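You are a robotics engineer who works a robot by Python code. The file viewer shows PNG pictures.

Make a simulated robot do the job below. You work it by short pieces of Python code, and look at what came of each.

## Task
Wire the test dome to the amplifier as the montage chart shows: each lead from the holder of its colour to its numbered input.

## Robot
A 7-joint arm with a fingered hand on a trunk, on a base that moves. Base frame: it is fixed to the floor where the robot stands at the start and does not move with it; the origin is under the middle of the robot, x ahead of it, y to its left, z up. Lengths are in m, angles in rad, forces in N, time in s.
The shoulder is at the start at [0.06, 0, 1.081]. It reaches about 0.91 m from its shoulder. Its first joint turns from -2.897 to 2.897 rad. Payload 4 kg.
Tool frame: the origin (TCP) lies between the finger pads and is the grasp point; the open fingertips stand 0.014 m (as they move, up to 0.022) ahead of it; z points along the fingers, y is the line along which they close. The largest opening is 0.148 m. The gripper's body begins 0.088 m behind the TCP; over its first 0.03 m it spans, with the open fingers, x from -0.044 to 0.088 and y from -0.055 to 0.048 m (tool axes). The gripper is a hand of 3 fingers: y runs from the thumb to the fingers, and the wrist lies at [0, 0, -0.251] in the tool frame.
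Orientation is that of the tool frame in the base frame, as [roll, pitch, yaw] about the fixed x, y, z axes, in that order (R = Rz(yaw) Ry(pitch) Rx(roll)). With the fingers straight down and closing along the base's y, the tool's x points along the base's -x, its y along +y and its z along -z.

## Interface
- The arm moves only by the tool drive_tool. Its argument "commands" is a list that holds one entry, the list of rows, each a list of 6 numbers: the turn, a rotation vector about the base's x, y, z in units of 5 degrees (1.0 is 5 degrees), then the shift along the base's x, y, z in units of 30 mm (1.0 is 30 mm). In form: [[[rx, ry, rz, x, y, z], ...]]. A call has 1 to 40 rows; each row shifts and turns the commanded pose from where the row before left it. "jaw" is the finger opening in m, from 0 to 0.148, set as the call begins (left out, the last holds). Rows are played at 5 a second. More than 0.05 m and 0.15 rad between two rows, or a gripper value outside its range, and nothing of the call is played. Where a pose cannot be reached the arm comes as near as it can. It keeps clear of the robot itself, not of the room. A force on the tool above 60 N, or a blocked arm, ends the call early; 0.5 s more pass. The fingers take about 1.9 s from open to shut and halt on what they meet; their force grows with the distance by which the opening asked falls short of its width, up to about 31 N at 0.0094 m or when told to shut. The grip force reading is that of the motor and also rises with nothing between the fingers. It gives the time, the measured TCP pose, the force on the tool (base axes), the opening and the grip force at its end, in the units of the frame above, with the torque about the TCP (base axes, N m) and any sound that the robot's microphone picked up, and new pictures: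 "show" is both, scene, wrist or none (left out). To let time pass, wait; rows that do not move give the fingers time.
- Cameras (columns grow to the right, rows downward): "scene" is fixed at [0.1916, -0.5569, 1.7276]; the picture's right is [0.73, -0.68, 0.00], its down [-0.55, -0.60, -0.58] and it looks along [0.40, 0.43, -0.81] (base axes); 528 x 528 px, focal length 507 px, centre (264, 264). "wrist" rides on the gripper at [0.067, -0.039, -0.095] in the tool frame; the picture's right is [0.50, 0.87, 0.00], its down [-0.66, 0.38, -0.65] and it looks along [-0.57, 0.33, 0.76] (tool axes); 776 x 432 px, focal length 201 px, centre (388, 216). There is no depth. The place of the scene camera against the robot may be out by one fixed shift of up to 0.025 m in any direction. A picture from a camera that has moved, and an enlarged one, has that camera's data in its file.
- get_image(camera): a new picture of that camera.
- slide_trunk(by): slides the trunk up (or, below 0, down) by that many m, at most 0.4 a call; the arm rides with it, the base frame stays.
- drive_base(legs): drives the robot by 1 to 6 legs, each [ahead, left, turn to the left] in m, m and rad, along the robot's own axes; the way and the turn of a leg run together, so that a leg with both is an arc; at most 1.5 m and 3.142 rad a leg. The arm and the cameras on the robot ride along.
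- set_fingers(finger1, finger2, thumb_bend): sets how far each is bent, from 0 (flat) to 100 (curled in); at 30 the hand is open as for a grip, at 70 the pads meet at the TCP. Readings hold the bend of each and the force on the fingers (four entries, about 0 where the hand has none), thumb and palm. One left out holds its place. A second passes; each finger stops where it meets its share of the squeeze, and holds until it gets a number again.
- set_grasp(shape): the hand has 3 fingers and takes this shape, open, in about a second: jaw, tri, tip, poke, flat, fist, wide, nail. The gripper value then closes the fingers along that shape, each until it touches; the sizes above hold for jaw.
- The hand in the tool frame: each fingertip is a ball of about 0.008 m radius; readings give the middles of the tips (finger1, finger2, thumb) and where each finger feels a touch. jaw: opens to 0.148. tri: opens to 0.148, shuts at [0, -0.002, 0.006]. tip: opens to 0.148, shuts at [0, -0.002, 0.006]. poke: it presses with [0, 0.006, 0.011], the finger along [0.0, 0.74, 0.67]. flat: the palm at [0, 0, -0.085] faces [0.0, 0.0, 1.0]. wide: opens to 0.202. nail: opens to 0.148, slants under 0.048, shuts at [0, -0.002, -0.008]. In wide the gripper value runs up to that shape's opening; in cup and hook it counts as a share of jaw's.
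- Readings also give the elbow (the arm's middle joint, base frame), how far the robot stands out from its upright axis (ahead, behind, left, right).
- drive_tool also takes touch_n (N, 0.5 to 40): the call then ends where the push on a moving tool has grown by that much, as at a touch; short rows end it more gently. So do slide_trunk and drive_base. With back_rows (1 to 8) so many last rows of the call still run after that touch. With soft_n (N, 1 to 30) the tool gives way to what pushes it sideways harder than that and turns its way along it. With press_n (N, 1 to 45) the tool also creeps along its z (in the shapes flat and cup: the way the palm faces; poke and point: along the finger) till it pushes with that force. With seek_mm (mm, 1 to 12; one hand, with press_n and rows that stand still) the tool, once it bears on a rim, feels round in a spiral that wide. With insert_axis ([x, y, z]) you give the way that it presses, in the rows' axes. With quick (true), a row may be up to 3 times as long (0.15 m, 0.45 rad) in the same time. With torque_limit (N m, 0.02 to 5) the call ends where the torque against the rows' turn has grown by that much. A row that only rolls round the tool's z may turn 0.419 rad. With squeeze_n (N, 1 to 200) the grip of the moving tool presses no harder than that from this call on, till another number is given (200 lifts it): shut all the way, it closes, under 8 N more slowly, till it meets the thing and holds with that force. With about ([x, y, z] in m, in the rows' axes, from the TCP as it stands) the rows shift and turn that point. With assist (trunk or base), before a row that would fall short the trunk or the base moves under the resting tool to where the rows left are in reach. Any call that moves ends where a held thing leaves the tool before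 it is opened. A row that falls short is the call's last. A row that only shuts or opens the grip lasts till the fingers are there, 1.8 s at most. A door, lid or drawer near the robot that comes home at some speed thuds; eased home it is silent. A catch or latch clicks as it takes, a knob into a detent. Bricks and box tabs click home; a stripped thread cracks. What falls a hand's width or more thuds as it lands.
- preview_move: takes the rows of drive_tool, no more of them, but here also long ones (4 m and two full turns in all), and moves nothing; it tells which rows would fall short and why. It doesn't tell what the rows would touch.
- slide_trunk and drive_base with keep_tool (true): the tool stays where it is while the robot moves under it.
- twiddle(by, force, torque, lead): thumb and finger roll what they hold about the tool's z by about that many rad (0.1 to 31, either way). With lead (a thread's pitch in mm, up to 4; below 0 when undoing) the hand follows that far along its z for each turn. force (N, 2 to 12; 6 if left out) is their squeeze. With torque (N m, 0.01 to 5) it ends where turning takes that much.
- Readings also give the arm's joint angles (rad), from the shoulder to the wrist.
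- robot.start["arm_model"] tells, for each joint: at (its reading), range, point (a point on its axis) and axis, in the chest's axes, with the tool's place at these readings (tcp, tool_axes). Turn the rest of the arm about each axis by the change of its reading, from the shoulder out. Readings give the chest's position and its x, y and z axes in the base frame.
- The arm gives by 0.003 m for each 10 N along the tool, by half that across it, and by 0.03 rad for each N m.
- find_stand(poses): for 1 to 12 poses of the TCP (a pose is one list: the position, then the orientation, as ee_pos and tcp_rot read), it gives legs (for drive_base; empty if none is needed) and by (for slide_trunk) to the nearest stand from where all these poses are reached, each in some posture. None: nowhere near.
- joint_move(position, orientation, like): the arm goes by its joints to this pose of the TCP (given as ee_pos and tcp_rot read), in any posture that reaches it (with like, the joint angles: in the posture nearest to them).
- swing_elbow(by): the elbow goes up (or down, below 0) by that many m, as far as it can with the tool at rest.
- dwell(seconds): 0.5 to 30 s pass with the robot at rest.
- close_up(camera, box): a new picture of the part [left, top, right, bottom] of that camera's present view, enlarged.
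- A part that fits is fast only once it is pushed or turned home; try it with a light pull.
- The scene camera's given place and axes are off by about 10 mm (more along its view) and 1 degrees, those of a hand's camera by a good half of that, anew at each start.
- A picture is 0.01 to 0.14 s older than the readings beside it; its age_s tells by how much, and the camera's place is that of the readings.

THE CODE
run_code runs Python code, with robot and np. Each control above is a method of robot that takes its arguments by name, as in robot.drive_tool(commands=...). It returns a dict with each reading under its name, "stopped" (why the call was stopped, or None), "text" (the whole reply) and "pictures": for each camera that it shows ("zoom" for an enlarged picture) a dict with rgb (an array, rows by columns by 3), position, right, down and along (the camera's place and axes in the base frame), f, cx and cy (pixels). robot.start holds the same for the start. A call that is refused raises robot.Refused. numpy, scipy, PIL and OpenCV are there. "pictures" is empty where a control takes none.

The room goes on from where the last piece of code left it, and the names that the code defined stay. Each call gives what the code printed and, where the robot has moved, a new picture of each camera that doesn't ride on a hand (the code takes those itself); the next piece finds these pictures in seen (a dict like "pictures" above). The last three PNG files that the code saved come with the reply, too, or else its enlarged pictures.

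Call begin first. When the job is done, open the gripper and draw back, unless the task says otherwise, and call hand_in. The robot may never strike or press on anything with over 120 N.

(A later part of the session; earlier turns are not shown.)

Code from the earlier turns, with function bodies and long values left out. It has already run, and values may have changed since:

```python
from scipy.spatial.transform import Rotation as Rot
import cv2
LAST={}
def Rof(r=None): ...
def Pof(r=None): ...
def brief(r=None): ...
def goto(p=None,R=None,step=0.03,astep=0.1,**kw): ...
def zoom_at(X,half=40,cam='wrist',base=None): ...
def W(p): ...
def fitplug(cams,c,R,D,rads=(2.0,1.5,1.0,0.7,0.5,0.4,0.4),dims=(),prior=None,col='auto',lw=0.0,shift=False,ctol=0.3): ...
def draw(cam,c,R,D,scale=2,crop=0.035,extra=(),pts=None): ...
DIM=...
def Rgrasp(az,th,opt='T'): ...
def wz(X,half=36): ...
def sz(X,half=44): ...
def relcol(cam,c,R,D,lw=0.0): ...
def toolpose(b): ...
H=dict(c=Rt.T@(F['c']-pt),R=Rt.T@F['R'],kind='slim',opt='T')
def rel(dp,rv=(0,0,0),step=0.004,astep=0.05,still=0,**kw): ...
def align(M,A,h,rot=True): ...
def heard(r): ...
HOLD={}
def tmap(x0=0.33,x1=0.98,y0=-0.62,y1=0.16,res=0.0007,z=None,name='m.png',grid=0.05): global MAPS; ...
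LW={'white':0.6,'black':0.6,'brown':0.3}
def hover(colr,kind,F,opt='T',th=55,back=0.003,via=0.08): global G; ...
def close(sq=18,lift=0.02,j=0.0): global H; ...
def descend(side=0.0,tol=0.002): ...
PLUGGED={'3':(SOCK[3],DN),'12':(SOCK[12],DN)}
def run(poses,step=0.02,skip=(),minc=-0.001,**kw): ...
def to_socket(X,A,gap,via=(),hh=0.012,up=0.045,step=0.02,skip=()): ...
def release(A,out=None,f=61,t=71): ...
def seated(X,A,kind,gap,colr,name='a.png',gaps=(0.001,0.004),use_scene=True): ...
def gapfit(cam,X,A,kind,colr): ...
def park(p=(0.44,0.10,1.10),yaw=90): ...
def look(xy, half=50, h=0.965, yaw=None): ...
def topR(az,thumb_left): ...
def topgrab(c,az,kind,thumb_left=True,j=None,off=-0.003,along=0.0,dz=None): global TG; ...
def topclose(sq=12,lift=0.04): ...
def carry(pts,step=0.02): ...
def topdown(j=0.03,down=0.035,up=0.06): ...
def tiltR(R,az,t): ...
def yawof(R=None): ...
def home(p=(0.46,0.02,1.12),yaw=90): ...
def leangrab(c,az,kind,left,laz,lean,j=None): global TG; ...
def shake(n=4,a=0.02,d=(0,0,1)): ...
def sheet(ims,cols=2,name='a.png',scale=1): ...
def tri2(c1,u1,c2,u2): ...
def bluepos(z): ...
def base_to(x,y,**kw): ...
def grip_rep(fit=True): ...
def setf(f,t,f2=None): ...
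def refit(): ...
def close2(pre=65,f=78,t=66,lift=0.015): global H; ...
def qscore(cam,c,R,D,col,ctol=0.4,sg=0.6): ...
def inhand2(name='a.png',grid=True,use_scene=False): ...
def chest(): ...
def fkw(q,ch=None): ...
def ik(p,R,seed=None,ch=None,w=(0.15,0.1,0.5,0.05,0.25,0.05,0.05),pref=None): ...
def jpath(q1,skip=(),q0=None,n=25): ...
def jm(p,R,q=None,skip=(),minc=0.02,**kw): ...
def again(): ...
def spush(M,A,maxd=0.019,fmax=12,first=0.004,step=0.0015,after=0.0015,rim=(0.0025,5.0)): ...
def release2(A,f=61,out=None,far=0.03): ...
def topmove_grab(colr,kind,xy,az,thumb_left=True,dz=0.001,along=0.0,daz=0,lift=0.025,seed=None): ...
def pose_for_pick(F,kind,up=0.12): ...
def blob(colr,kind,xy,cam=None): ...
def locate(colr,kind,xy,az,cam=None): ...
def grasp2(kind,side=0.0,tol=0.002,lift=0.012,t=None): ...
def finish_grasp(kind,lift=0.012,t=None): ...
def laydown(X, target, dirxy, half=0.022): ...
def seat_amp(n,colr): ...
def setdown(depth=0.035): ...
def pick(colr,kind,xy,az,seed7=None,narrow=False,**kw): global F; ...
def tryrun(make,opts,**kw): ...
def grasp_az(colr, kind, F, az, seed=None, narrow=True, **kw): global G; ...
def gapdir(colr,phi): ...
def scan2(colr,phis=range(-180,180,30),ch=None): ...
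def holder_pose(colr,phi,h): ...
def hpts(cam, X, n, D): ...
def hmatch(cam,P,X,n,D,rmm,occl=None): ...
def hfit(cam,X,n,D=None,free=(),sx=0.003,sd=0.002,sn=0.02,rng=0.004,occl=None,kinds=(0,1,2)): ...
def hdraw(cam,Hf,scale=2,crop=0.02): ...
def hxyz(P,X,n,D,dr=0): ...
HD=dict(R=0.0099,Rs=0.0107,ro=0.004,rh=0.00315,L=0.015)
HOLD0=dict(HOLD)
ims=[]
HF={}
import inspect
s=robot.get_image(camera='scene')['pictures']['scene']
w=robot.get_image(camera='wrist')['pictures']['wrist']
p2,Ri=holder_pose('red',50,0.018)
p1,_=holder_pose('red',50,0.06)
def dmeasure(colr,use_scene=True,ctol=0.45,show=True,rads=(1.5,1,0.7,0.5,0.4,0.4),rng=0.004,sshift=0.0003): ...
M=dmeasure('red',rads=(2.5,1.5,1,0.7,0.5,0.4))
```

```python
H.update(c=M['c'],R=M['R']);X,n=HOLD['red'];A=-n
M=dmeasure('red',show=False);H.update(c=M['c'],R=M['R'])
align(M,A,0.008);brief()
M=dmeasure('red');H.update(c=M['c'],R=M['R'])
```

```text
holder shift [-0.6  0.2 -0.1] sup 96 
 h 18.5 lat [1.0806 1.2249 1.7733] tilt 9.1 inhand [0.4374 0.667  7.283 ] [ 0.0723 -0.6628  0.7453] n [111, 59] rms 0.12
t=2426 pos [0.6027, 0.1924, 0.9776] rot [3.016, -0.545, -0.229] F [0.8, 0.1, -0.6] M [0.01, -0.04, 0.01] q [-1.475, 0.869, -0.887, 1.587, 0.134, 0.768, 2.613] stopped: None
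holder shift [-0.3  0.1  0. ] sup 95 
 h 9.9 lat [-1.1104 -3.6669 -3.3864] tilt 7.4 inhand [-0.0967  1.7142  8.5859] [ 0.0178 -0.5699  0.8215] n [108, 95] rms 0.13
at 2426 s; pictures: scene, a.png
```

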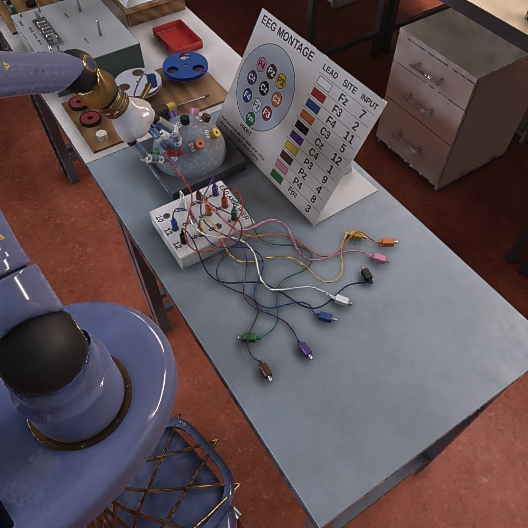

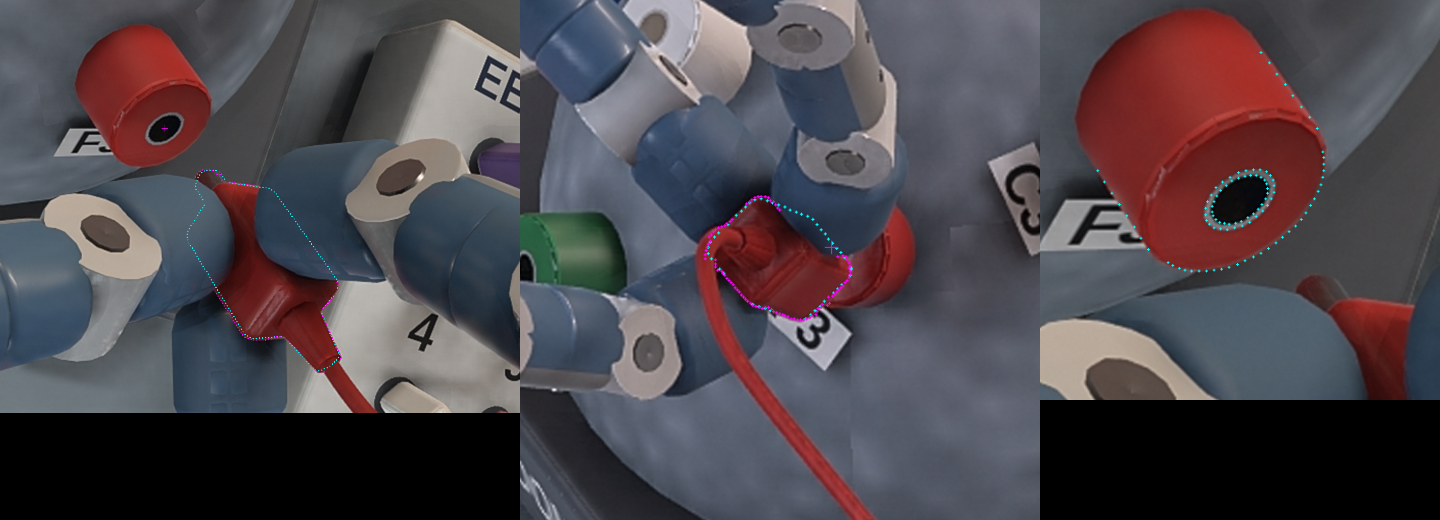

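```python
M=dmeasure('red',show=False);H.update(c=M['c'],R=M['R'])
align(M,A,0.006);brief()
M=dmeasure('red');H.update(c=M['c'],R=M['R'])
```

```text
holder shift [-0.3  0.1  0. ] sup 95 
 h 9.9 lat [-1.0173 -3.9241 -3.4691] tilt 7.9 inhand [-0.0202  1.7571  8.6298] [ 0.0179 -0.5618  0.8271] n [105, 96] rms 0.12
t=2427 pos [0.6069, 0.1954, 0.9786] rot [-3.133, -0.595, -0.259] F [-1.0, 0.0, 0.8] M [-0.04, -0.01, -0.01] q [-1.525, 0.822, -0.906, 1.719, 0.143, 0.564, 2.625] stopped: None
holder shift [-1.2  0.6 -0.2] sup 79 
 h 6.6 lat [0.8662 2.7938 2.5984] tilt 5.6 inhand [0.0129 1.1168 7.9784] [ 0.0549 -0.6373  0.7687] n [109, 50] rms 0.10
at 2427 s; pictures: scene, a.png
```

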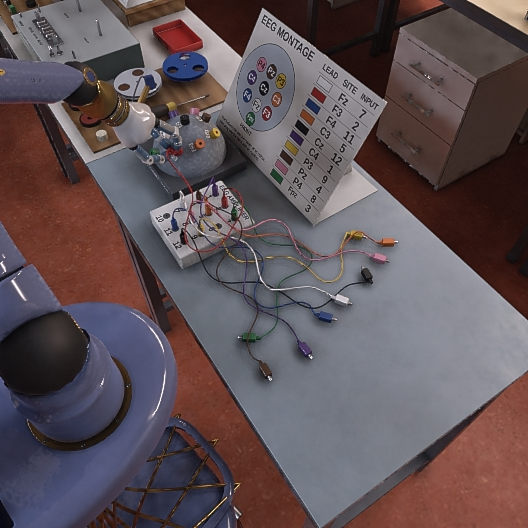

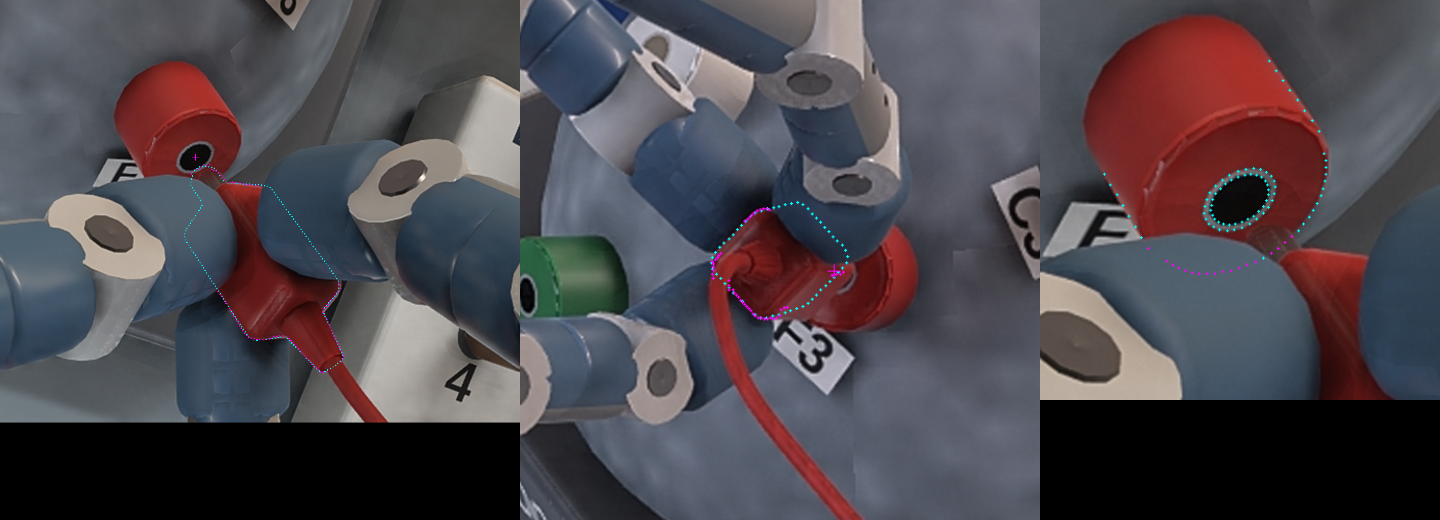

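```python
def rayin(M,colr,s0=0.005,over=0.004,fth=1.3,step=0.001):
    X,n=HOLD[colr];A=-n;C=M['cs'][0]['position'];ut=M['tip']-C;ut/=np.linalg.norm(ut)
    r=rel(X-ut*s0-M['tip'],step=0.002,still=4);f0=np.array(r['mean force']);s=s0;p0=Pof()
    while s>-over:
        r=rel(ut*step,step=0.001,still=3);s-=step;f=np.array(r['mean force'])-f0;fa=-(f@A);fl=f+fa*A
        print('s %.1f moved %.1f fa %.1f fl %.1f (along %.1f)'%(s*1e3,(Pof()-p0)@ut*1e3,fa,np.linalg.norm(fl),-(fl@ut)/np.linalg.norm(np.cross(ut,A))),heard(r))
        if np.linalg.norm(f)>fth: break
    return ut
def wmeasure(colr,show=True,prior=(0.0005,0.03),name='a.png',rng=0.002):
    X,n=HOLD[colr];A=-n;D=DIM['thick'];b=robot.get_image(camera='wrist')['pictures']['wrist'];pt,Rt=toolpose(b)
    cc=pt+Rt@H['c'];R_=Rt@H['R'];z=W(zoom_at((cc+X)/2,50,base=W(b)))
    Hf=hfit(z,X,n,dict(HD,white=True) if colr=='white' else HD,sd=0.0003,sn=0.003,rng=rng);sh=Hf['X']-X
    z1=dict(z);z1['position']=z['position']-sh;pt=pt-sh;cc=cc-sh;col=relcol(z1,cc,R_,D,LW.get(colr,0))
    F=fitplug([z1],cc,R_,D,col=col,shift=False,rads=(1,0.7,0.5,0.4),ctol=0.45,prior=prior)
    tip=F['c']+F['R'][:,0]*(D['L']/2+D['pl']);e=tip-X;h=-(e@A);lat=e+h*A
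    ut=tip-z1['position'];ut/=np.linalg.norm(ut);miss=e+ut*h/(ut@A)
    M=dict(F=F,tip=tip,h=h,lat=lat,ax=F['R'][:,0],pt=pt,Rt=Rt,c=Rt.T@(F['c']-pt),R=Rt.T@F['R'],cs=[z1],sh=sh,Hf=Hf,miss=miss)
    print('holder shift',np.round(sh*1e3,1),'sup %.0f'%Hf['sup'],'\n h %.1f'%(h*1e3),'lat',lat*1e3,'miss on face',miss*1e3,'tilt %.1f'%np.degrees(np.arccos(min(1,M['ax']@A))),'inhand',M['c']*1e3,M['R'][:,0],'n',[len(d[1]) for d in F['data']],'rms %.2f'%F['rms'])
    if show: sheet([draw(z1,F['c'],F['R'],D,pts=F['data'][0][2],extra=[X],crop=0.04),hdraw(z,Hf)],2,name)
    return M
a=np.array([0.035,-0.60,0.80]);a/=np.linalg.norm(a)
H['R']=Rot.from_rotvec(np.cross(H['R'][:,0],a)).as_matrix()@H['R'];H['c']=np.array([0,0.0014,0.0083])
M=wmeasure('red')
```

```text
holder shift [-1.2  0.6 -0.2] sup 78 
 h 6.6 lat [0.8381 2.4213 2.331 ] miss on face [-2.2787 -2.2054 -3.4942] tilt 4.2 inhand [0.1221 1.1538 7.9109] [ 0.0449 -0.6214  0.7822] n [109] rms 0.09
at 2427 s; pictures: a.png
```

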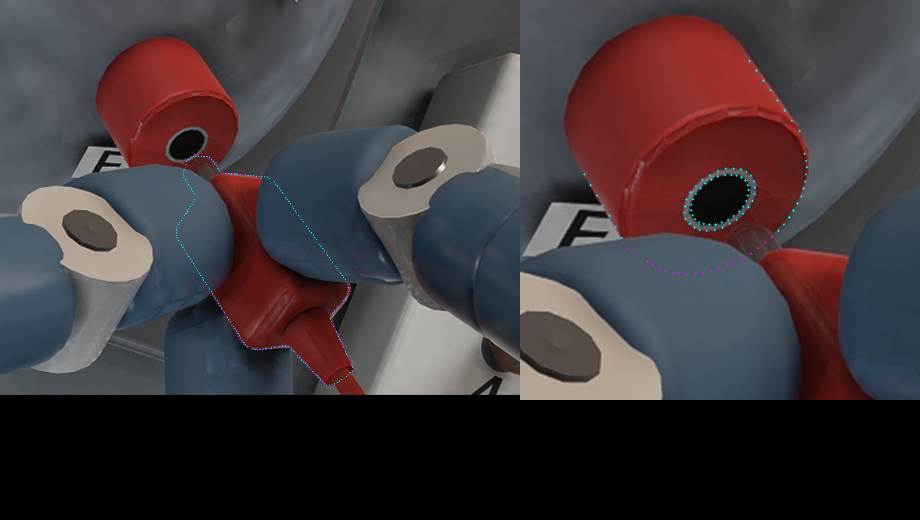

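```python
H.update(c=M['c'],R=M['R'])
rel([0,0,0],np.cross(M['ax'],A),about=[float(x) for x in M['tip']-M['pt']],still=1)
M=wmeasure('red',show=False)
ut=rayin(M,'red',s0=0.006,over=-0.003)
M=wmeasure('red')
```

```text
holder shift [-0.2  0.9 -0.1] sup 77 
 h 6.6 lat [1.1673 2.5198 2.6928] miss on face [-2.3552 -2.8492 -3.9816] tilt 1.0 inhand [0.1925 1.0367 7.7118] [ 0.0478 -0.6306  0.7746] n [111] rms 0.08
s 5.0 moved 2.4 fa 0.4 fl 0.4 (along -0.3) []
s 4.0 moved 1.1 fa -0.1 fl 0.2 (along -0.2) []
s 3.0 moved 3.3 fa 0.0 fl 0.1 (along -0.1) []
holder shift [-1.  -0.6  0.1] sup 61 
 h 1.2 lat [-0.6059  1.3771  0.3461] miss on face [-1.2237  0.4302 -0.8278] tilt 0.5 inhand [0.1779 1.0759 7.7155] [ 0.0355 -0.6152  0.7876] n [107] rms 0.08
at 2432 s; pictures: scene, a.png
```

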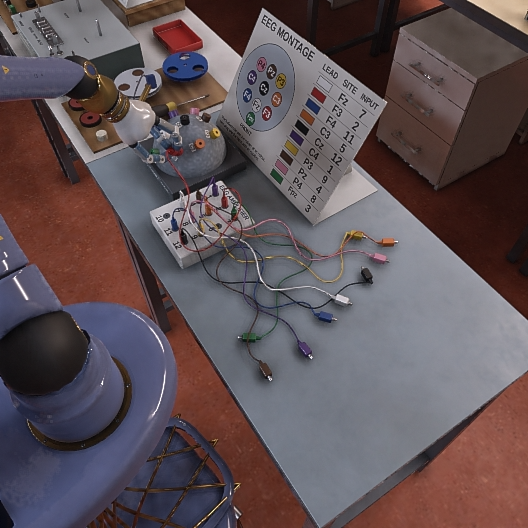

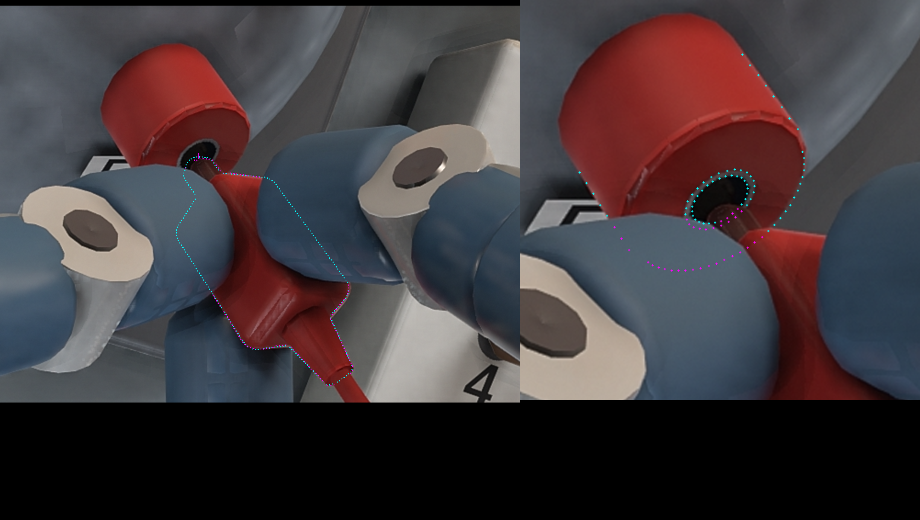

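```python
H.update(c=M['c'],R=M['R'])
ok=spush(M,A,maxd=0.013,fmax=12,first=0.0025,step=0.0015,rim=(0.003,3.5));print(ok);grip_rep(False)
M=wmeasure('red',rng=0.001)
```

```text
d -0.3 fa 1.9 fl 2.1 [11.1, 11.0, 6.4] [] 
d 0.1 fa 3.0 fl 3.9 [11.2, 11.6, 7.3] [] 
d 2.0 fa 4.5 fl 3.2 [11.4, 12.0, 6.4] [] 
False
  t=2437 bend [68.0, 68.0, 67.0] ff [11.4, 12.0, 6.4] w 0.0035 contacts (along, below centre) mm [(-4.3, 0.7), (-5.3, -0.1), (3.4, -5.3)]
holder shift [ 0.1 -0.2  0.1] sup 36 
 h -3.6 lat [0.4368 0.8021 0.9163] miss on face [2.3732 3.756  4.5868] tilt 0.3 inhand [-0.0852  1.2622  7.4144] [ 0.0441 -0.6194  0.7838] n [53] rms 0.10
at 2437 s; pictures: scene, a.png
```

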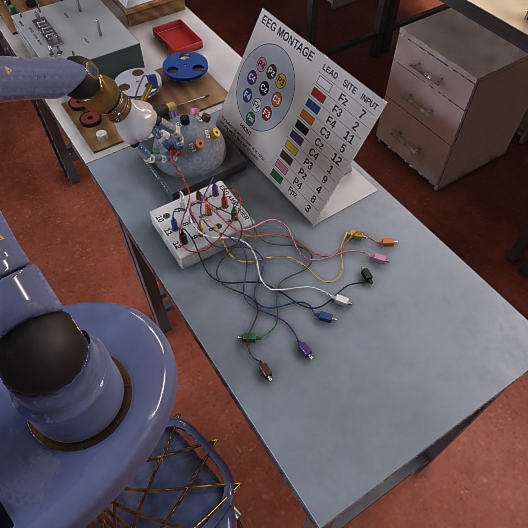

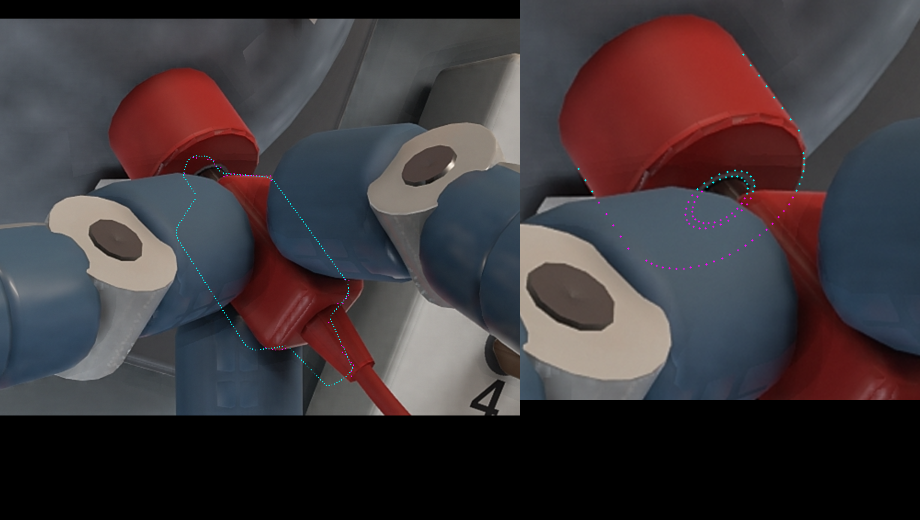

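```python
r=rel([0,0,0],still=4);print(r['mean force'],r['fingertips'],A)
M=dmeasure('red',rads=(3.5,3,2.5,1.5,1,0.7,0.5,0.4),rng=0.001)
```

```text
[-2.17, 0.93, 4.59] [[0.0126, 0.0036, 0.0051], [-0.0123, 0.0039, 0.004], [0.0002, -0.0096, 0.0022]] [ 0.6045  0.4339 -0.6681]
holder shift [ 0.2 -0.2  0.1] sup 38 
 h -3.0 lat [0.08   4.325  2.8815] tilt 11.9 inhand [0.291  1.5993 7.5022] [ 0.0297 -0.765   0.6433] n [110, 74] rms 0.12
at 2438 s; pictures: scene, a.png
```

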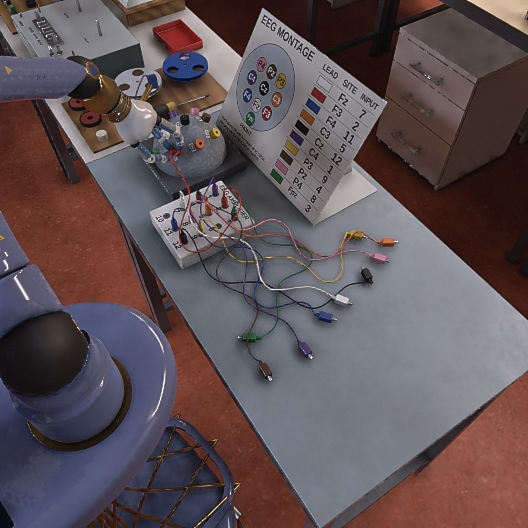

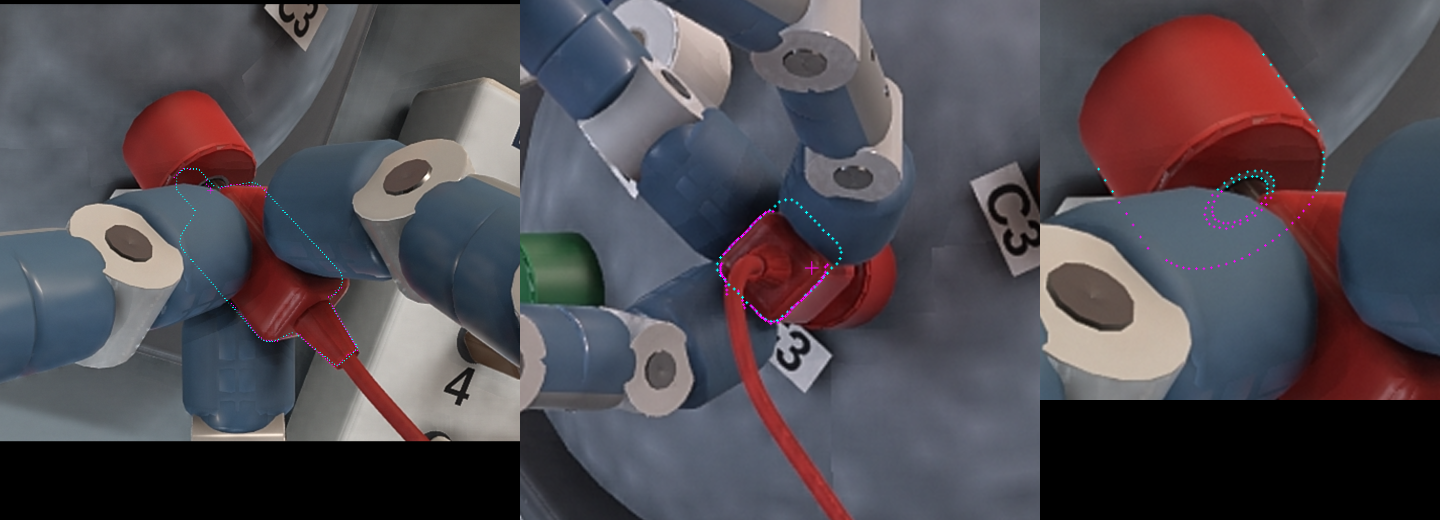

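```python
def fpush(A,maxd=0.012,fmax=12,step=0.0012,k=0.0003,after=0.0012,f0=np.zeros(3),maxlat=0.004):
    p0=Pof();r=rel([0,0,0],still=3);cmd=0;snap=False;L=np.zeros(3)
    while cmd<maxd:
        f=np.array(r['mean force'])-f0;fa=-(f@A);fl=f+fa*A;m=np.linalg.norm(fl)
        dl=fl/m*min(0.001,k*max(0,m-0.6))
        if np.linalg.norm(L+dl)>maxlat: dl*=0
        L+=dl
        r=rel(A*step+dl,step=0.001,still=3);cmd+=step;f=np.array(r['mean force'])-f0;fa=-(f@A);fl=f+fa*A
        print('d %.1f fa %.1f fl'%((Pof()-p0)@A*1e3,fa),np.round(fl,1),[r['finger forces'][i] for i in (0,1,4)],heard(r),r['stopped'] or '')
        if heard(r): snap=True;break
        if fa>fmax or r['stopped']: break
    if snap and after:
        r=rel(A*after,step=0.001,still=3);f=np.array(r['mean force'])-f0;print('after d %.1f fa %.1f'%((Pof()-p0)@A*1e3,-(f@A)),heard(r))
    return snap
ok=fpush(A,maxd=0.008,fmax=10);grip_rep(False)
X,n=HOLD['red'];z,b=wz(X+n*0.01,50);sheet([z,sz(X+n*0.01,36)],2,'a.png')
```

```text
d 0.6 fa 4.6 fl [0.1 2.6 1.8] [11.5, 12.1, 6.2] [] 
d 1.5 fa 5.9 fl [0.4 1.6 1.4] [11.7, 12.2, 4.6] [] 
d 2.7 fa 6.9 fl [-0.4  1.7  0.7] [11.7, 12.8, 4.2] [] 
d 3.1 fa 8.0 fl [-1.1  2.   0.3] [11.6, 13.0, 3.9] [] 
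d 4.4 fa 6.6 fl [-0.5  0.8  0. ] [10.3, 11.3, 0.1] [] 
d 6.6 fa 6.2 fl [0.1 0.1 0.2] [10.8, 11.0, 0.1] ['heard: snap'] 
after d 6.8 fa 7.4 []
  t=2447 bend [68.0, 68.0, 65.0] ff [10.4, 11.3, 0.0] w 0.0053 contacts (along, below centre) mm [(-4.6, -0.0), (-4.9, -0.3), None]
at 2447 s; pictures: scene, a.png
```

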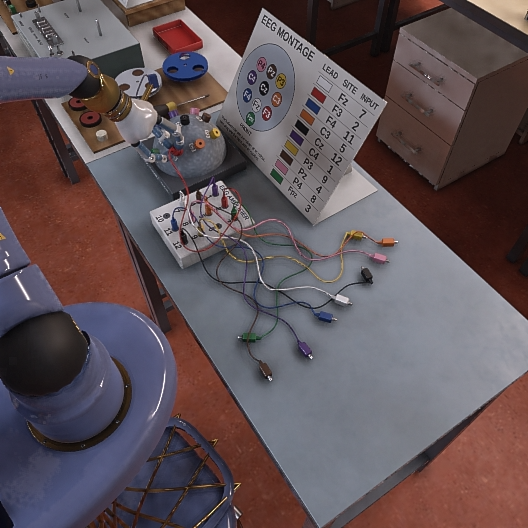

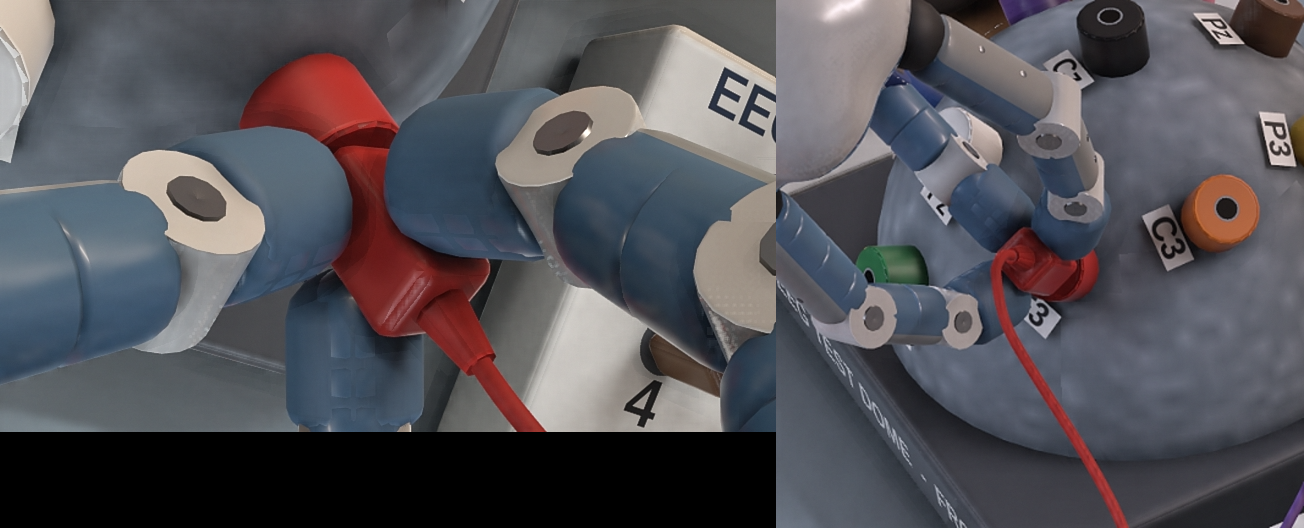

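```python
r=rel(A*0.001,step=0.001,still=3);print(-(np.array(r['mean force'])@A),heard(r))
release2(A);PLUGGED['red']=(X,A)
p=Pof();run([(p-Rof()[:,2]*0.04+[-0.03,0,0],Rof())],step=0.01,skip=('red',))
s=sz(X+n*0.012,30);z,b=wz(X+n*0.01,40)
sheet([gapfit(s,X,A,'thick','red'),gapfit(z,X,A,'thick','red')],2,'a.png')
```

```text
10.053975072434621 []
unloaded 10.0 -> [-3.04, -2.32, 2.77] []
[0.1, 0.0, 0.0, 0.0, 0.6, 0.0] [-0.2, 1.0, 0.5] [] [-0.0007, -0.0094, 0.0019]
[0.6, 0.4, 0.5] None []
[0.4, 0.2, -0.2] None []
every row is in reach
path [('h_white', 49, 0), ('dome', 54, 0), ('h_orange', 68, 0), ('h_green', 70, 0)]
red gap -1.0 score 0.56
red gap 0.2 score 0.58
at 2456 s; pictures: scene, a.png
```

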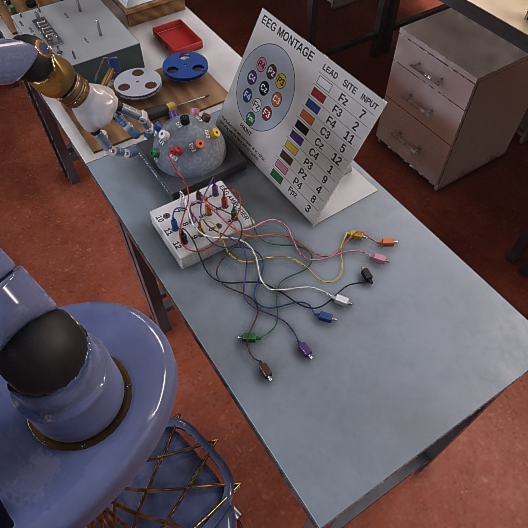

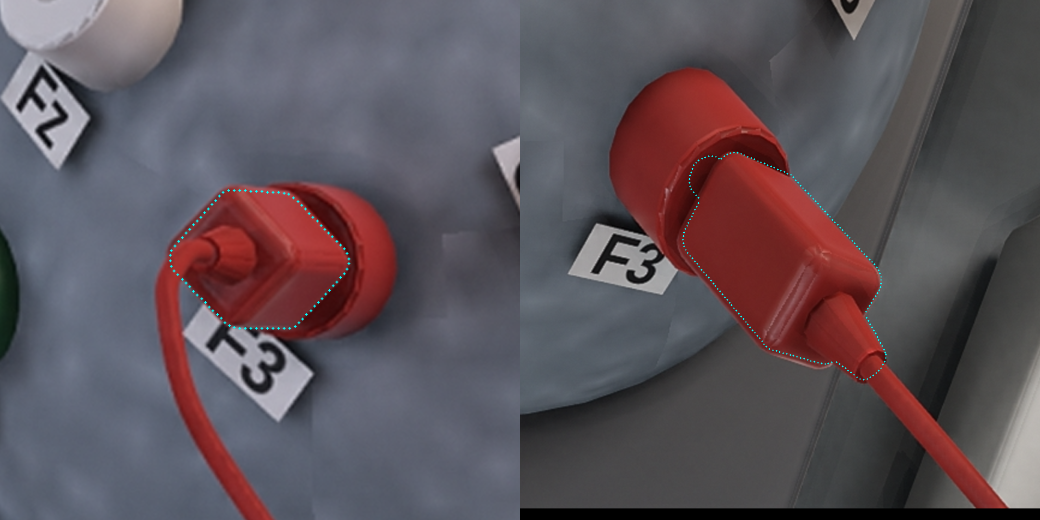

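```python
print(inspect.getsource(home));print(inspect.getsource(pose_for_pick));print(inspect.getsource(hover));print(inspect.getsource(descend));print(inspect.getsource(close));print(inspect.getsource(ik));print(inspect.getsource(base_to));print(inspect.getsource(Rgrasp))
Xg,ng=HOLD['green'];cg=sz(Xg,22);HF['green']=hfit(cg,Xg,ng);print(HF['green']['X'],HF['green']['n'],HF['green']['sup'])
sheet([hdraw(cg,HF['green'])],1,'b.png')
tm=tmap(0.38,0.92,-0.38,0.40,0.0007) 
print(type(tm));print({k:np.round(v[0],3) for k,v in PLUGGED.items()})
```

```text
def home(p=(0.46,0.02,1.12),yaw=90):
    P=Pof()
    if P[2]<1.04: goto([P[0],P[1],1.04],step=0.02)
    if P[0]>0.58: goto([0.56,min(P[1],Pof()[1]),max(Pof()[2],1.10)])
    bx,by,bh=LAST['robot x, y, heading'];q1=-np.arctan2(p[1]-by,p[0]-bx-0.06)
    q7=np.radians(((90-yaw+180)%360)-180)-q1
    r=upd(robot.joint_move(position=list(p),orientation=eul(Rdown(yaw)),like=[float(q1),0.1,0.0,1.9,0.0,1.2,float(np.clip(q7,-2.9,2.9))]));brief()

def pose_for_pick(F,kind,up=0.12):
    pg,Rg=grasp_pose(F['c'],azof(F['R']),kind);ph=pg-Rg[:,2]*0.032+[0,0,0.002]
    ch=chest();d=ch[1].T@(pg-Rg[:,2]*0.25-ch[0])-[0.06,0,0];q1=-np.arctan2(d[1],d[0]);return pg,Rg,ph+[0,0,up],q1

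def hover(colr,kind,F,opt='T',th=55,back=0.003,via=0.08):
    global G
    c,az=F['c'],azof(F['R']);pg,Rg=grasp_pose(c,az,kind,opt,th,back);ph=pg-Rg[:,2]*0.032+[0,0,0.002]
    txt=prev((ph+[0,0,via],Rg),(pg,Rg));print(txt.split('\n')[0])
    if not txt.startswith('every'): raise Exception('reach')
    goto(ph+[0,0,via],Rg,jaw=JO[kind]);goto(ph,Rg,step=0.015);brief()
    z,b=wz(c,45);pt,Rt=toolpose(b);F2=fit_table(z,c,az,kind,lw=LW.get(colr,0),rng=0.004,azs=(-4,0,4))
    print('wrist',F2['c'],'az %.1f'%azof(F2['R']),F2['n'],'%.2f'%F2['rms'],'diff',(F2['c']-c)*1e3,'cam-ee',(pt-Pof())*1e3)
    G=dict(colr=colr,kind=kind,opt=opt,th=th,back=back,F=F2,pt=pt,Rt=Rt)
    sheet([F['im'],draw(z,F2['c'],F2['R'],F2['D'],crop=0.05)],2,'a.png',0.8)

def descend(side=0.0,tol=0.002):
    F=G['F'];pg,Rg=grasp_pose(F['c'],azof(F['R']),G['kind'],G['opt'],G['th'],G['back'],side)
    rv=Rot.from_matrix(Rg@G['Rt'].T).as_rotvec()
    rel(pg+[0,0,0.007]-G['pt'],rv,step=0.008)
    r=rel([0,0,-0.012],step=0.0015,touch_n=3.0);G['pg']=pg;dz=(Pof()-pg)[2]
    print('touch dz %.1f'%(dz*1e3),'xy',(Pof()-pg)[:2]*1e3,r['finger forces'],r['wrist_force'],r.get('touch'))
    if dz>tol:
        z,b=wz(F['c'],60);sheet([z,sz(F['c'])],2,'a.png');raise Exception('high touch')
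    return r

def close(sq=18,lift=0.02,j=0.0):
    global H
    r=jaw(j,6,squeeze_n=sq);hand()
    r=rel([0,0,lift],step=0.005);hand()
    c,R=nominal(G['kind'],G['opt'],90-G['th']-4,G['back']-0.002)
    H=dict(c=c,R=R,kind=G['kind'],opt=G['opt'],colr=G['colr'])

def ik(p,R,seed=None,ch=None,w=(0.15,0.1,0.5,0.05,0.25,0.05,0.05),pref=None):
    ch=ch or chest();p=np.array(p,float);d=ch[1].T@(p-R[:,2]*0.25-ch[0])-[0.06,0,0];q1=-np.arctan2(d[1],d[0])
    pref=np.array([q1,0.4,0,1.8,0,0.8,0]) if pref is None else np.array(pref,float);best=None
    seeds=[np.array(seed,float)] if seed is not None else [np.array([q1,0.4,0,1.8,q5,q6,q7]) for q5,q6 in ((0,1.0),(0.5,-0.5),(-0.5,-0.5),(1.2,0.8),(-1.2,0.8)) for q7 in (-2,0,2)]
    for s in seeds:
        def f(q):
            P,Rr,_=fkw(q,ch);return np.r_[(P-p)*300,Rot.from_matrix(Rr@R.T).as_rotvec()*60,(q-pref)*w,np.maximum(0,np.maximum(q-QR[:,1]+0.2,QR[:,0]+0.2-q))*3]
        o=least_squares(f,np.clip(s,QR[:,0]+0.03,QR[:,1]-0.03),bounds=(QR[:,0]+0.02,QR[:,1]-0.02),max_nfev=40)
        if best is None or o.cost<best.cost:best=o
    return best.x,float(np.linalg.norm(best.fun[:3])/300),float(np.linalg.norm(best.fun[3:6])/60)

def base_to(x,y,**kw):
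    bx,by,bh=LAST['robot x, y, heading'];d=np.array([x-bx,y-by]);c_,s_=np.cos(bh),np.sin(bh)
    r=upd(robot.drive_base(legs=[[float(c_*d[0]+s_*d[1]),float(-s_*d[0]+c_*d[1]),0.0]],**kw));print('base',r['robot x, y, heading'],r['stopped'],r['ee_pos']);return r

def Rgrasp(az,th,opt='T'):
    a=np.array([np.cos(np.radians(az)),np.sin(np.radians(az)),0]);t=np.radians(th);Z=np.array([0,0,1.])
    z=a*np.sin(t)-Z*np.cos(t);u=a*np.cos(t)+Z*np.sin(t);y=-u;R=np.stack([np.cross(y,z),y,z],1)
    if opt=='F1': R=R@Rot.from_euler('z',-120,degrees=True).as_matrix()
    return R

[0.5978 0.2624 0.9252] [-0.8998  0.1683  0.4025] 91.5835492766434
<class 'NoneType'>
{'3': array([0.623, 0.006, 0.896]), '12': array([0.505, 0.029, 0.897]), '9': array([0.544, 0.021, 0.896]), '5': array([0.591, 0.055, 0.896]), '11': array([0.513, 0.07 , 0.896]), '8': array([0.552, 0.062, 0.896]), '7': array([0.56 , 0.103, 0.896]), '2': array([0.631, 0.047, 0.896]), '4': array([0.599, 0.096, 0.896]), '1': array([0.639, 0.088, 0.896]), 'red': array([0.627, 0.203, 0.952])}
at 2456 s; pictures: b.png, m.png
```

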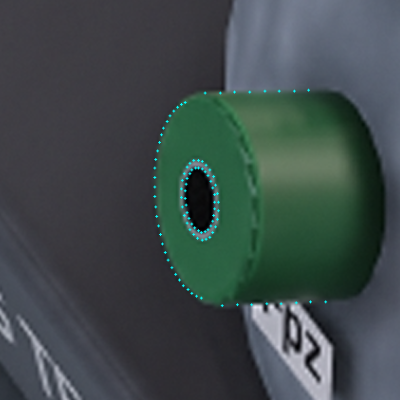

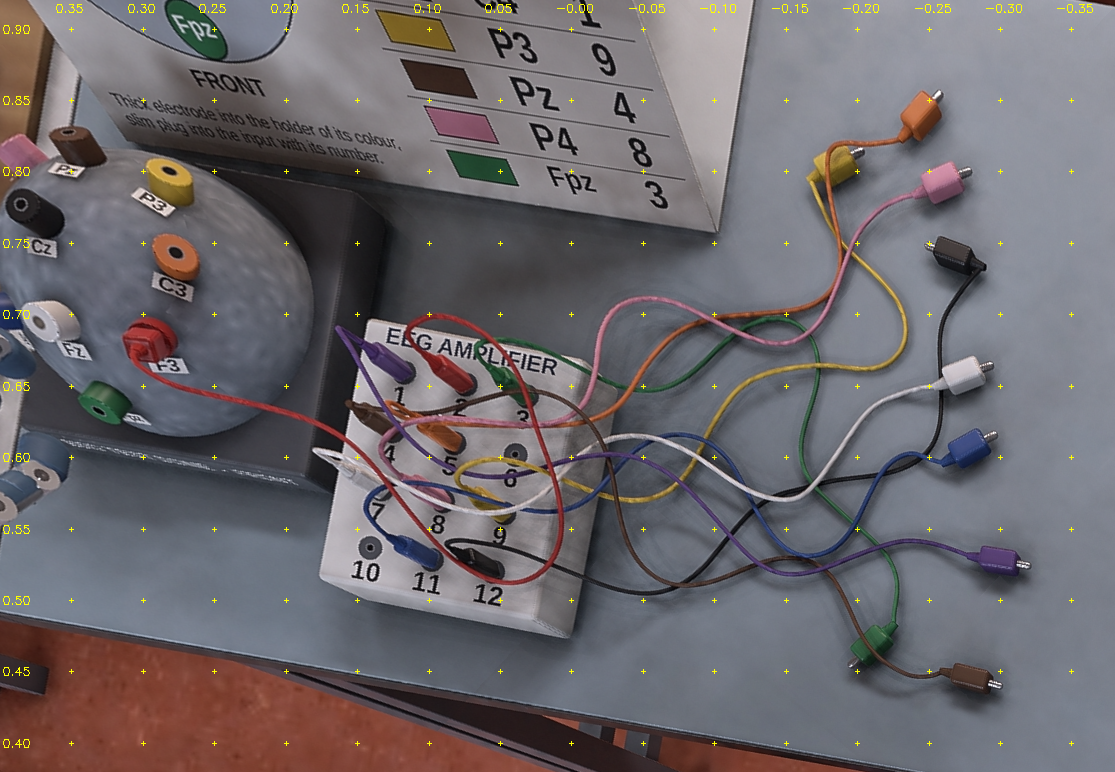

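```python
HOLD['green']=(HF['green']['X'].copy(),HF['green']['n'].copy())
a=np.array([0.0,-0.567,0.824]);H['R']=Rot.from_rotvec(np.cross(H['R'][:,0],a)).as_matrix()@H['R'];H['c']=np.array([0,0.0017,0.0086]);HTYP=dict(H)
scan2('purple',range(-90,91,30))
goto([0.50,0.10,1.12],step=0.02);home((0.50,0.0,1.14),yaw=0)
base_to(0.12,0.06)
```

```text
-90 gap az -10 tilt 52 wrist [0.58 0.49 1.13] yaw 80 [('dome', 21), ('h_blue', 26), ('h_pink', 40)]
-60 gap az 13 tilt 36 wrist [0.59 0.43 1.18] yaw 117 [('dome', 21), ('h_blue', 30), ('h_pink', 34)]
-30 gap az 42 tilt 19 wrist [0.64 0.38 1.21] yaw 146 [('dome', 21), ('h_pink', 31), ('h_blue', 38)]
0 gap az 80 tilt 7 wrist [0.71 0.35 1.23] yaw 170 [('dome', 21), ('h_pink', 33), ('h_blue', 35)]
30 gap az 117 tilt 19 wrist [0.78 0.35 1.21] yaw -167 [('dome', 21), ('h_blue', 33), ('h_pink', 35)]
60 gap az 146 tilt 36 wrist [0.84 0.38 1.18] yaw -138 [('dome', 21), ('h_pink', 26), ('h_blue', 37)]
90 gap az 170 tilt 52 wrist [0.87 0.43 1.13] yaw -100 [('dome', 21), ('h_pink', 24), ('h_blue', 43)]
t=2463 pos [0.5006, 0.0, 1.1392] rot [3.14, 0.001, -0.002] F [0.3, -0.4, 0.6] M [-0.04, 0.04, -0.01] q [-0.604, 0.028, -0.187, 1.902, 0.003, 1.213, 2.002] stopped: None
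base [0.1209, 0.0585, 0.013] None [0.5106, 0.2117, 1.1397]
at 2465 s; pictures: scene
```

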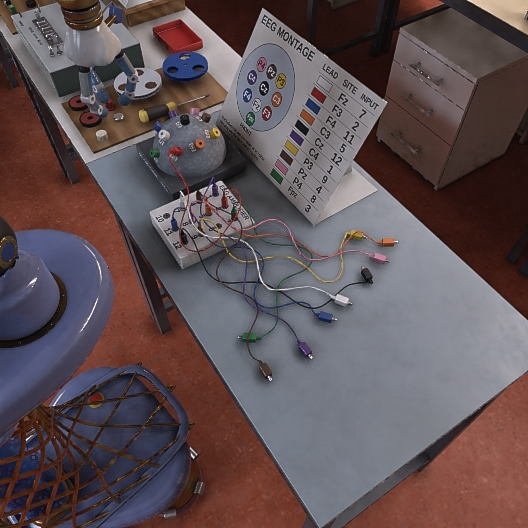

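```python
goto([0.52,-0.15,1.14],step=0.03)
pick('purple','thick',(0.527,-0.30),-95)
```

```text
located purple [ 0.5268 -0.2999  0.8595] az -100.2 204 0.12
q [ 0.25  0.57 -0.11  2.05 -1.31  0.93 -0.65]
jpath [('table', 120), ('p_3', 167), ('p_9', 167), ('p_12', 178)] z 0.99..1.14 mid [ 0.48 -0.24  1.07] lowest elbow/wrist 1.14
t=2471 pos [0.532, -0.2728, 0.9927] rot [-2.182, -0.002, 2.964] F [0.2, 0.6, -0.1] M [0.02, 0.0, 0.01] q [0.234, 0.572, -0.124, 2.046, -1.302, 0.927, -0.66] stopped: None
every row is in reach
t=2473 pos [0.5333, -0.2722, 0.8922] rot [-2.178, -0.001, 2.962] F [0.4, 0.1, -0.2] M [-0.03, 0.03, -0.01] q [0.209, 0.843, -0.154, 1.995, -1.426, 0.85, -0.394] stopped: None
wrist [ 0.5274 -0.3003  0.8596] az -99.3 138 0.07 diff [ 0.5897 -0.3687  0.1234] cam-ee [-0.5506 -0.8115  0.6207]
touch dz -1.3 xy [-0.7091  2.1219] [0.5, 0.8, 0.0, 0.0, 0.0, 0.1] [0.3, -0.3, 0.8] [[0.0215, 0.0183, 0.0111], [-0.023, 0.018, 0.0115], None]
w 0.015 gf 20.7 bend [69.0, 68.0, 68.0] ff [15.9, 16.1, 0.1, 0.0, 9.8, 0.0] F [0.4, -0.3, 0.7] 
  tips [[0.0121, 0.0041, 0.0041], [-0.0121, 0.0038, 0.0043], [-0.0002, -0.007, 0.0025]] 
  touch [[0.0077, 0.0041, 0.0036], [-0.0071, 0.0038, 0.0046], [-0.0001, -0.0024, 0.0049]]
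w 0.0145 gf 19.5 bend [68.0, 68.0, 68.0] ff [17.5, 17.7, 0.0, 0.0, 9.1, 0.0] F [-0.6, -0.2, -0.5] 
  tips [[0.0121, 0.0041, 0.0041], [-0.0132, 0.005, 0.0044], [-0.0002, -0.007, 0.0025]] 
  touch [[0.0062, 0.004, 0.0035], [-0.0073, 0.0051, 0.0029], [0.0007, -0.002, 0.0047]]
inhand [ 0.5029 -0.6041  7.5837] [-0.0084 -0.5684  0.8227] fw 6.6 dn 3.8 ang 34.6 support 104 rms 0.06
  t=2484 bend [69.0, 69.0, 65.0] ff [11.4, 11.5, 0.7] w 0.004 contacts (along, below centre) mm [(-4.2, -0.6), (-5.6, 1.5), (3.7, -5.6)]
t=2484 pos [0.5279, -0.2954, 0.8797] rot [-2.18, -0.001, 2.979] F [0.3, 0.5, 0.8] M [-0.01, 0.0, 0.02] q [0.237, 0.88, -0.19, 1.986, -1.501, 0.798, -0.358] stopped: None
at 2484 s; pictures: scene, a.png, b.png
```

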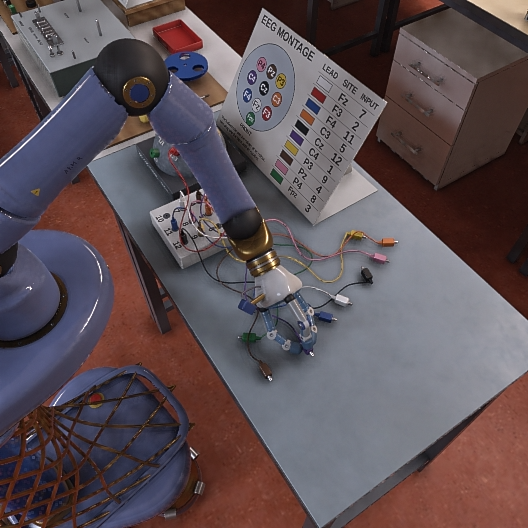

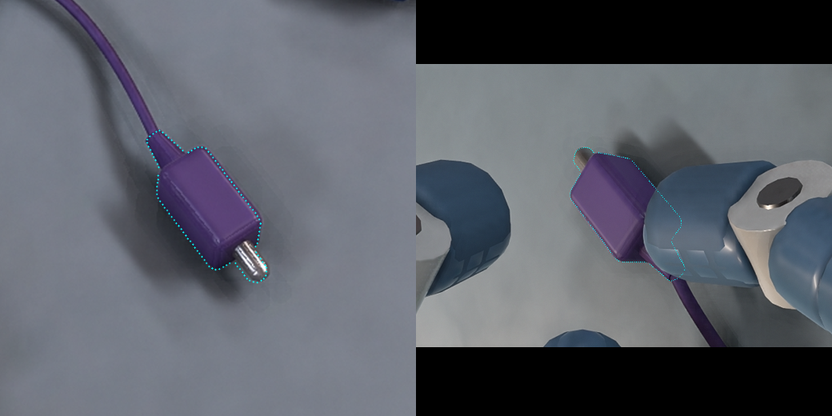

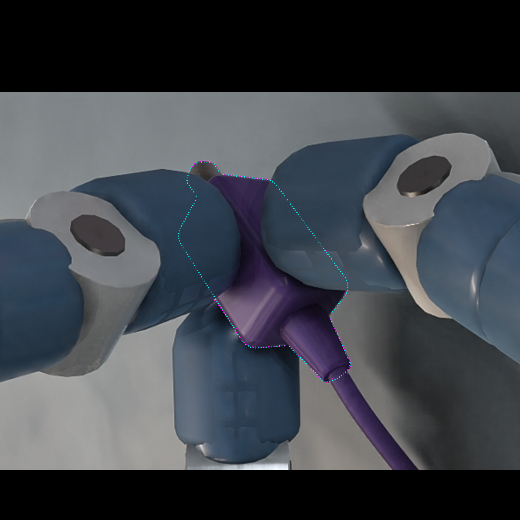

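```python
run([((0.55,-0.24,0.98),Rgrasp(-99,45)),((0.60,-0.14,1.10),Rgrasp(-99,25))],step=0.015);brief();grip_rep(False)
def look(X=(0.62,0.0,0.95),half=110,name='a.png'):
    s=sz(np.array(X),half);w=robot.get_image(camera='wrist')['pictures']['wrist']
    sheet([cv2.resize(np.asarray(s['rgb']),None,fx=1.6,fy=1.6,interpolation=cv2.INTER_CUBIC),w],2,name)
look()
```

```text
every row is in reach
path [('table', 17, 0), ('p_9', 98, 0), ('p_3', 98, 0), ('amp', 112, 0)]
t=2489 pos [0.5988, -0.1416, 1.1012] rot [-2.705, 0.002, 2.983] F [0.0, 0.8, -0.1] M [0.04, 0.01, 0.04] q [0.367, 0.316, 0.162, 1.731, -0.539, 1.141, -1.368] stopped: None
  t=2489 bend [69.0, 69.0, 65.0] ff [11.5, 11.4, 0.6] w 0.0039 contacts (along, below centre) mm [(-4.0, 0.1), (-4.8, 2.0), (2.3, -5.2)]
at 2489 s; pictures: scene, a.png
```

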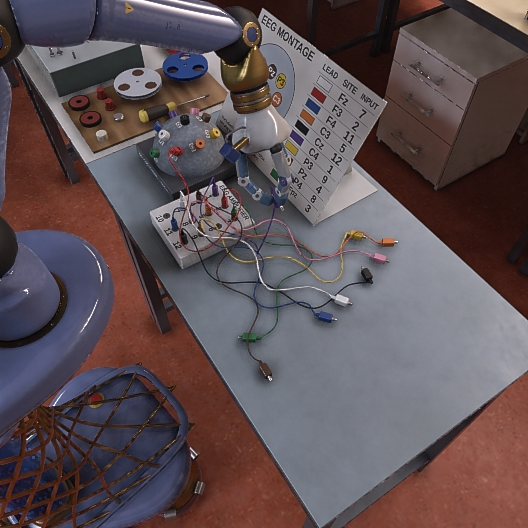

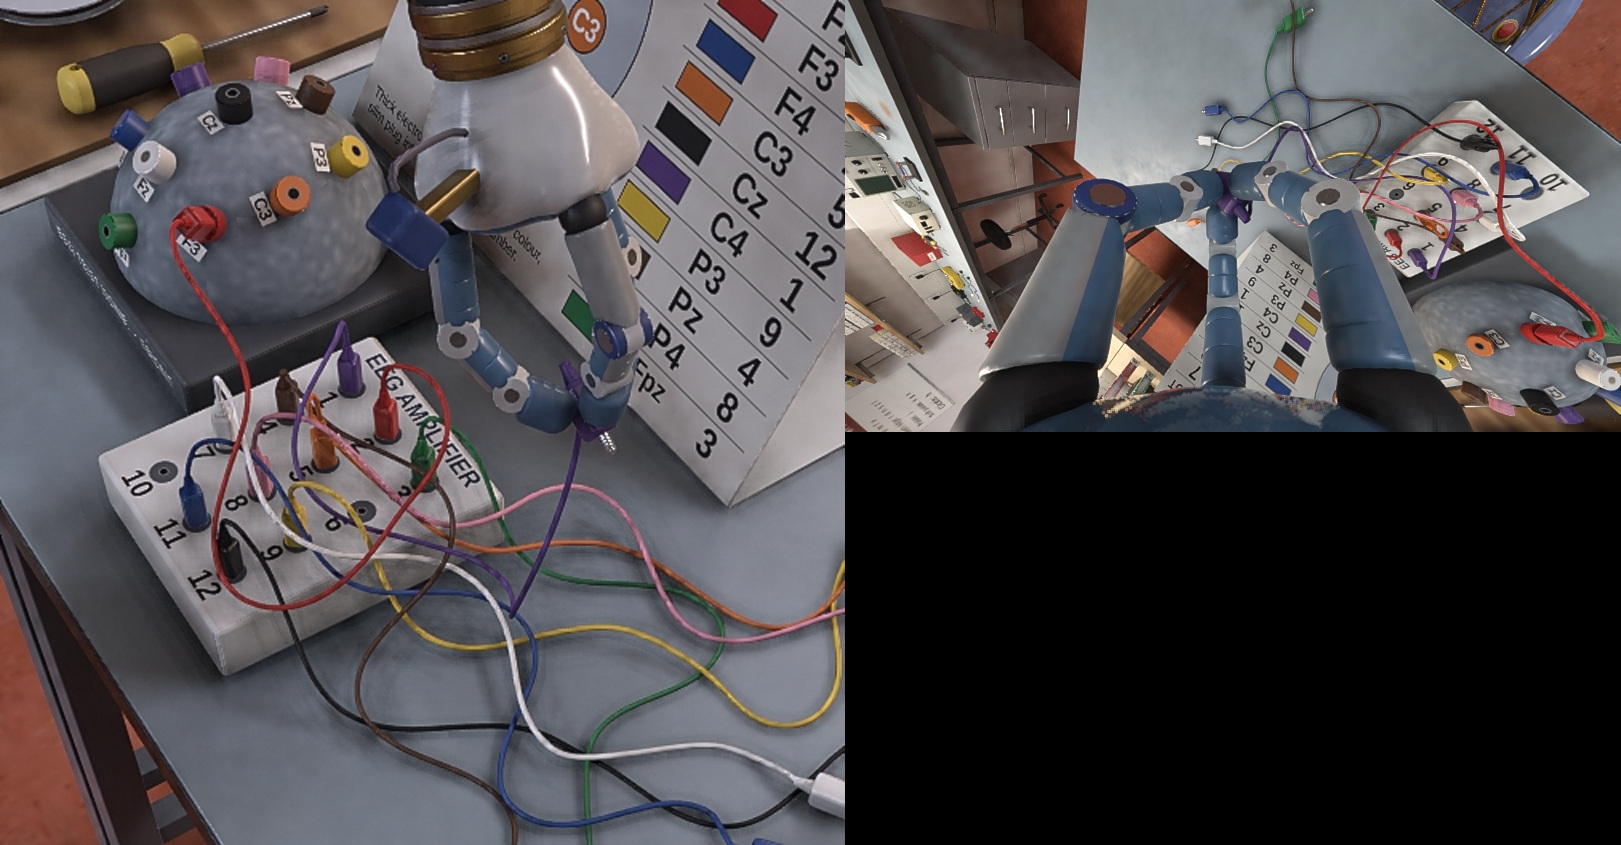

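```python
def fixdepth():
    ft=np.array(LAST['fingertips']);xm=(ft[0,0]+ft[1,0])/2;u=H['c']-np.array([0.067,-0.039,-0.095]);u/=np.linalg.norm(u)
    t=(xm-H['c'][0])/u[0];print('depth fix %.1f (xm %.1f) ->'%(t*1e3,xm*1e3),(H['c']+u*t)*1e3);return H['c']+u*t
inhand2(name='b.png',grid=False);fixdepth()
inhand2(name='b.png',grid=False,use_scene=True);fixdepth()
sheet([sz(np.array([0.59,0.0,0.90]),44),wz(np.array([0.59,0.0,0.90]),50)[0]],2,'a.png',1.4)
```

```text
inhand [ 0.5851 -0.4997  7.5426] [-0.0108 -0.5516  0.834 ] fw 6.6 dn 3.7 ang 33.5 support 101 rms 0.07
  t=2489 bend [69.0, 69.0, 65.0] ff [11.5, 11.4, 0.6] w 0.0039 contacts (along, below centre) mm [(-4.0, 0.1), (-4.7, 2.1), (2.3, -5.3)]
depth fix 1.2 (xm -0.1) -> [-0.05   -0.1315  8.5231]
inhand [ 0.5442 -0.4489  7.6362] [-0.0076 -0.5531  0.8331] fw 6.6 dn 3.8 ang 33.6 support 200 rms 0.11
  t=2489 bend [69.0, 69.0, 65.0] ff [11.5, 11.4, 0.6] w 0.0039 contacts (along, below centre) mm [(-4.0, 0.1), (-4.7, 2.0), (2.2, -5.4)]
depth fix 1.1 (xm -0.1) -> [-0.05   -0.1042  8.5539]
at 2489 s; pictures: b.png, a.png
```

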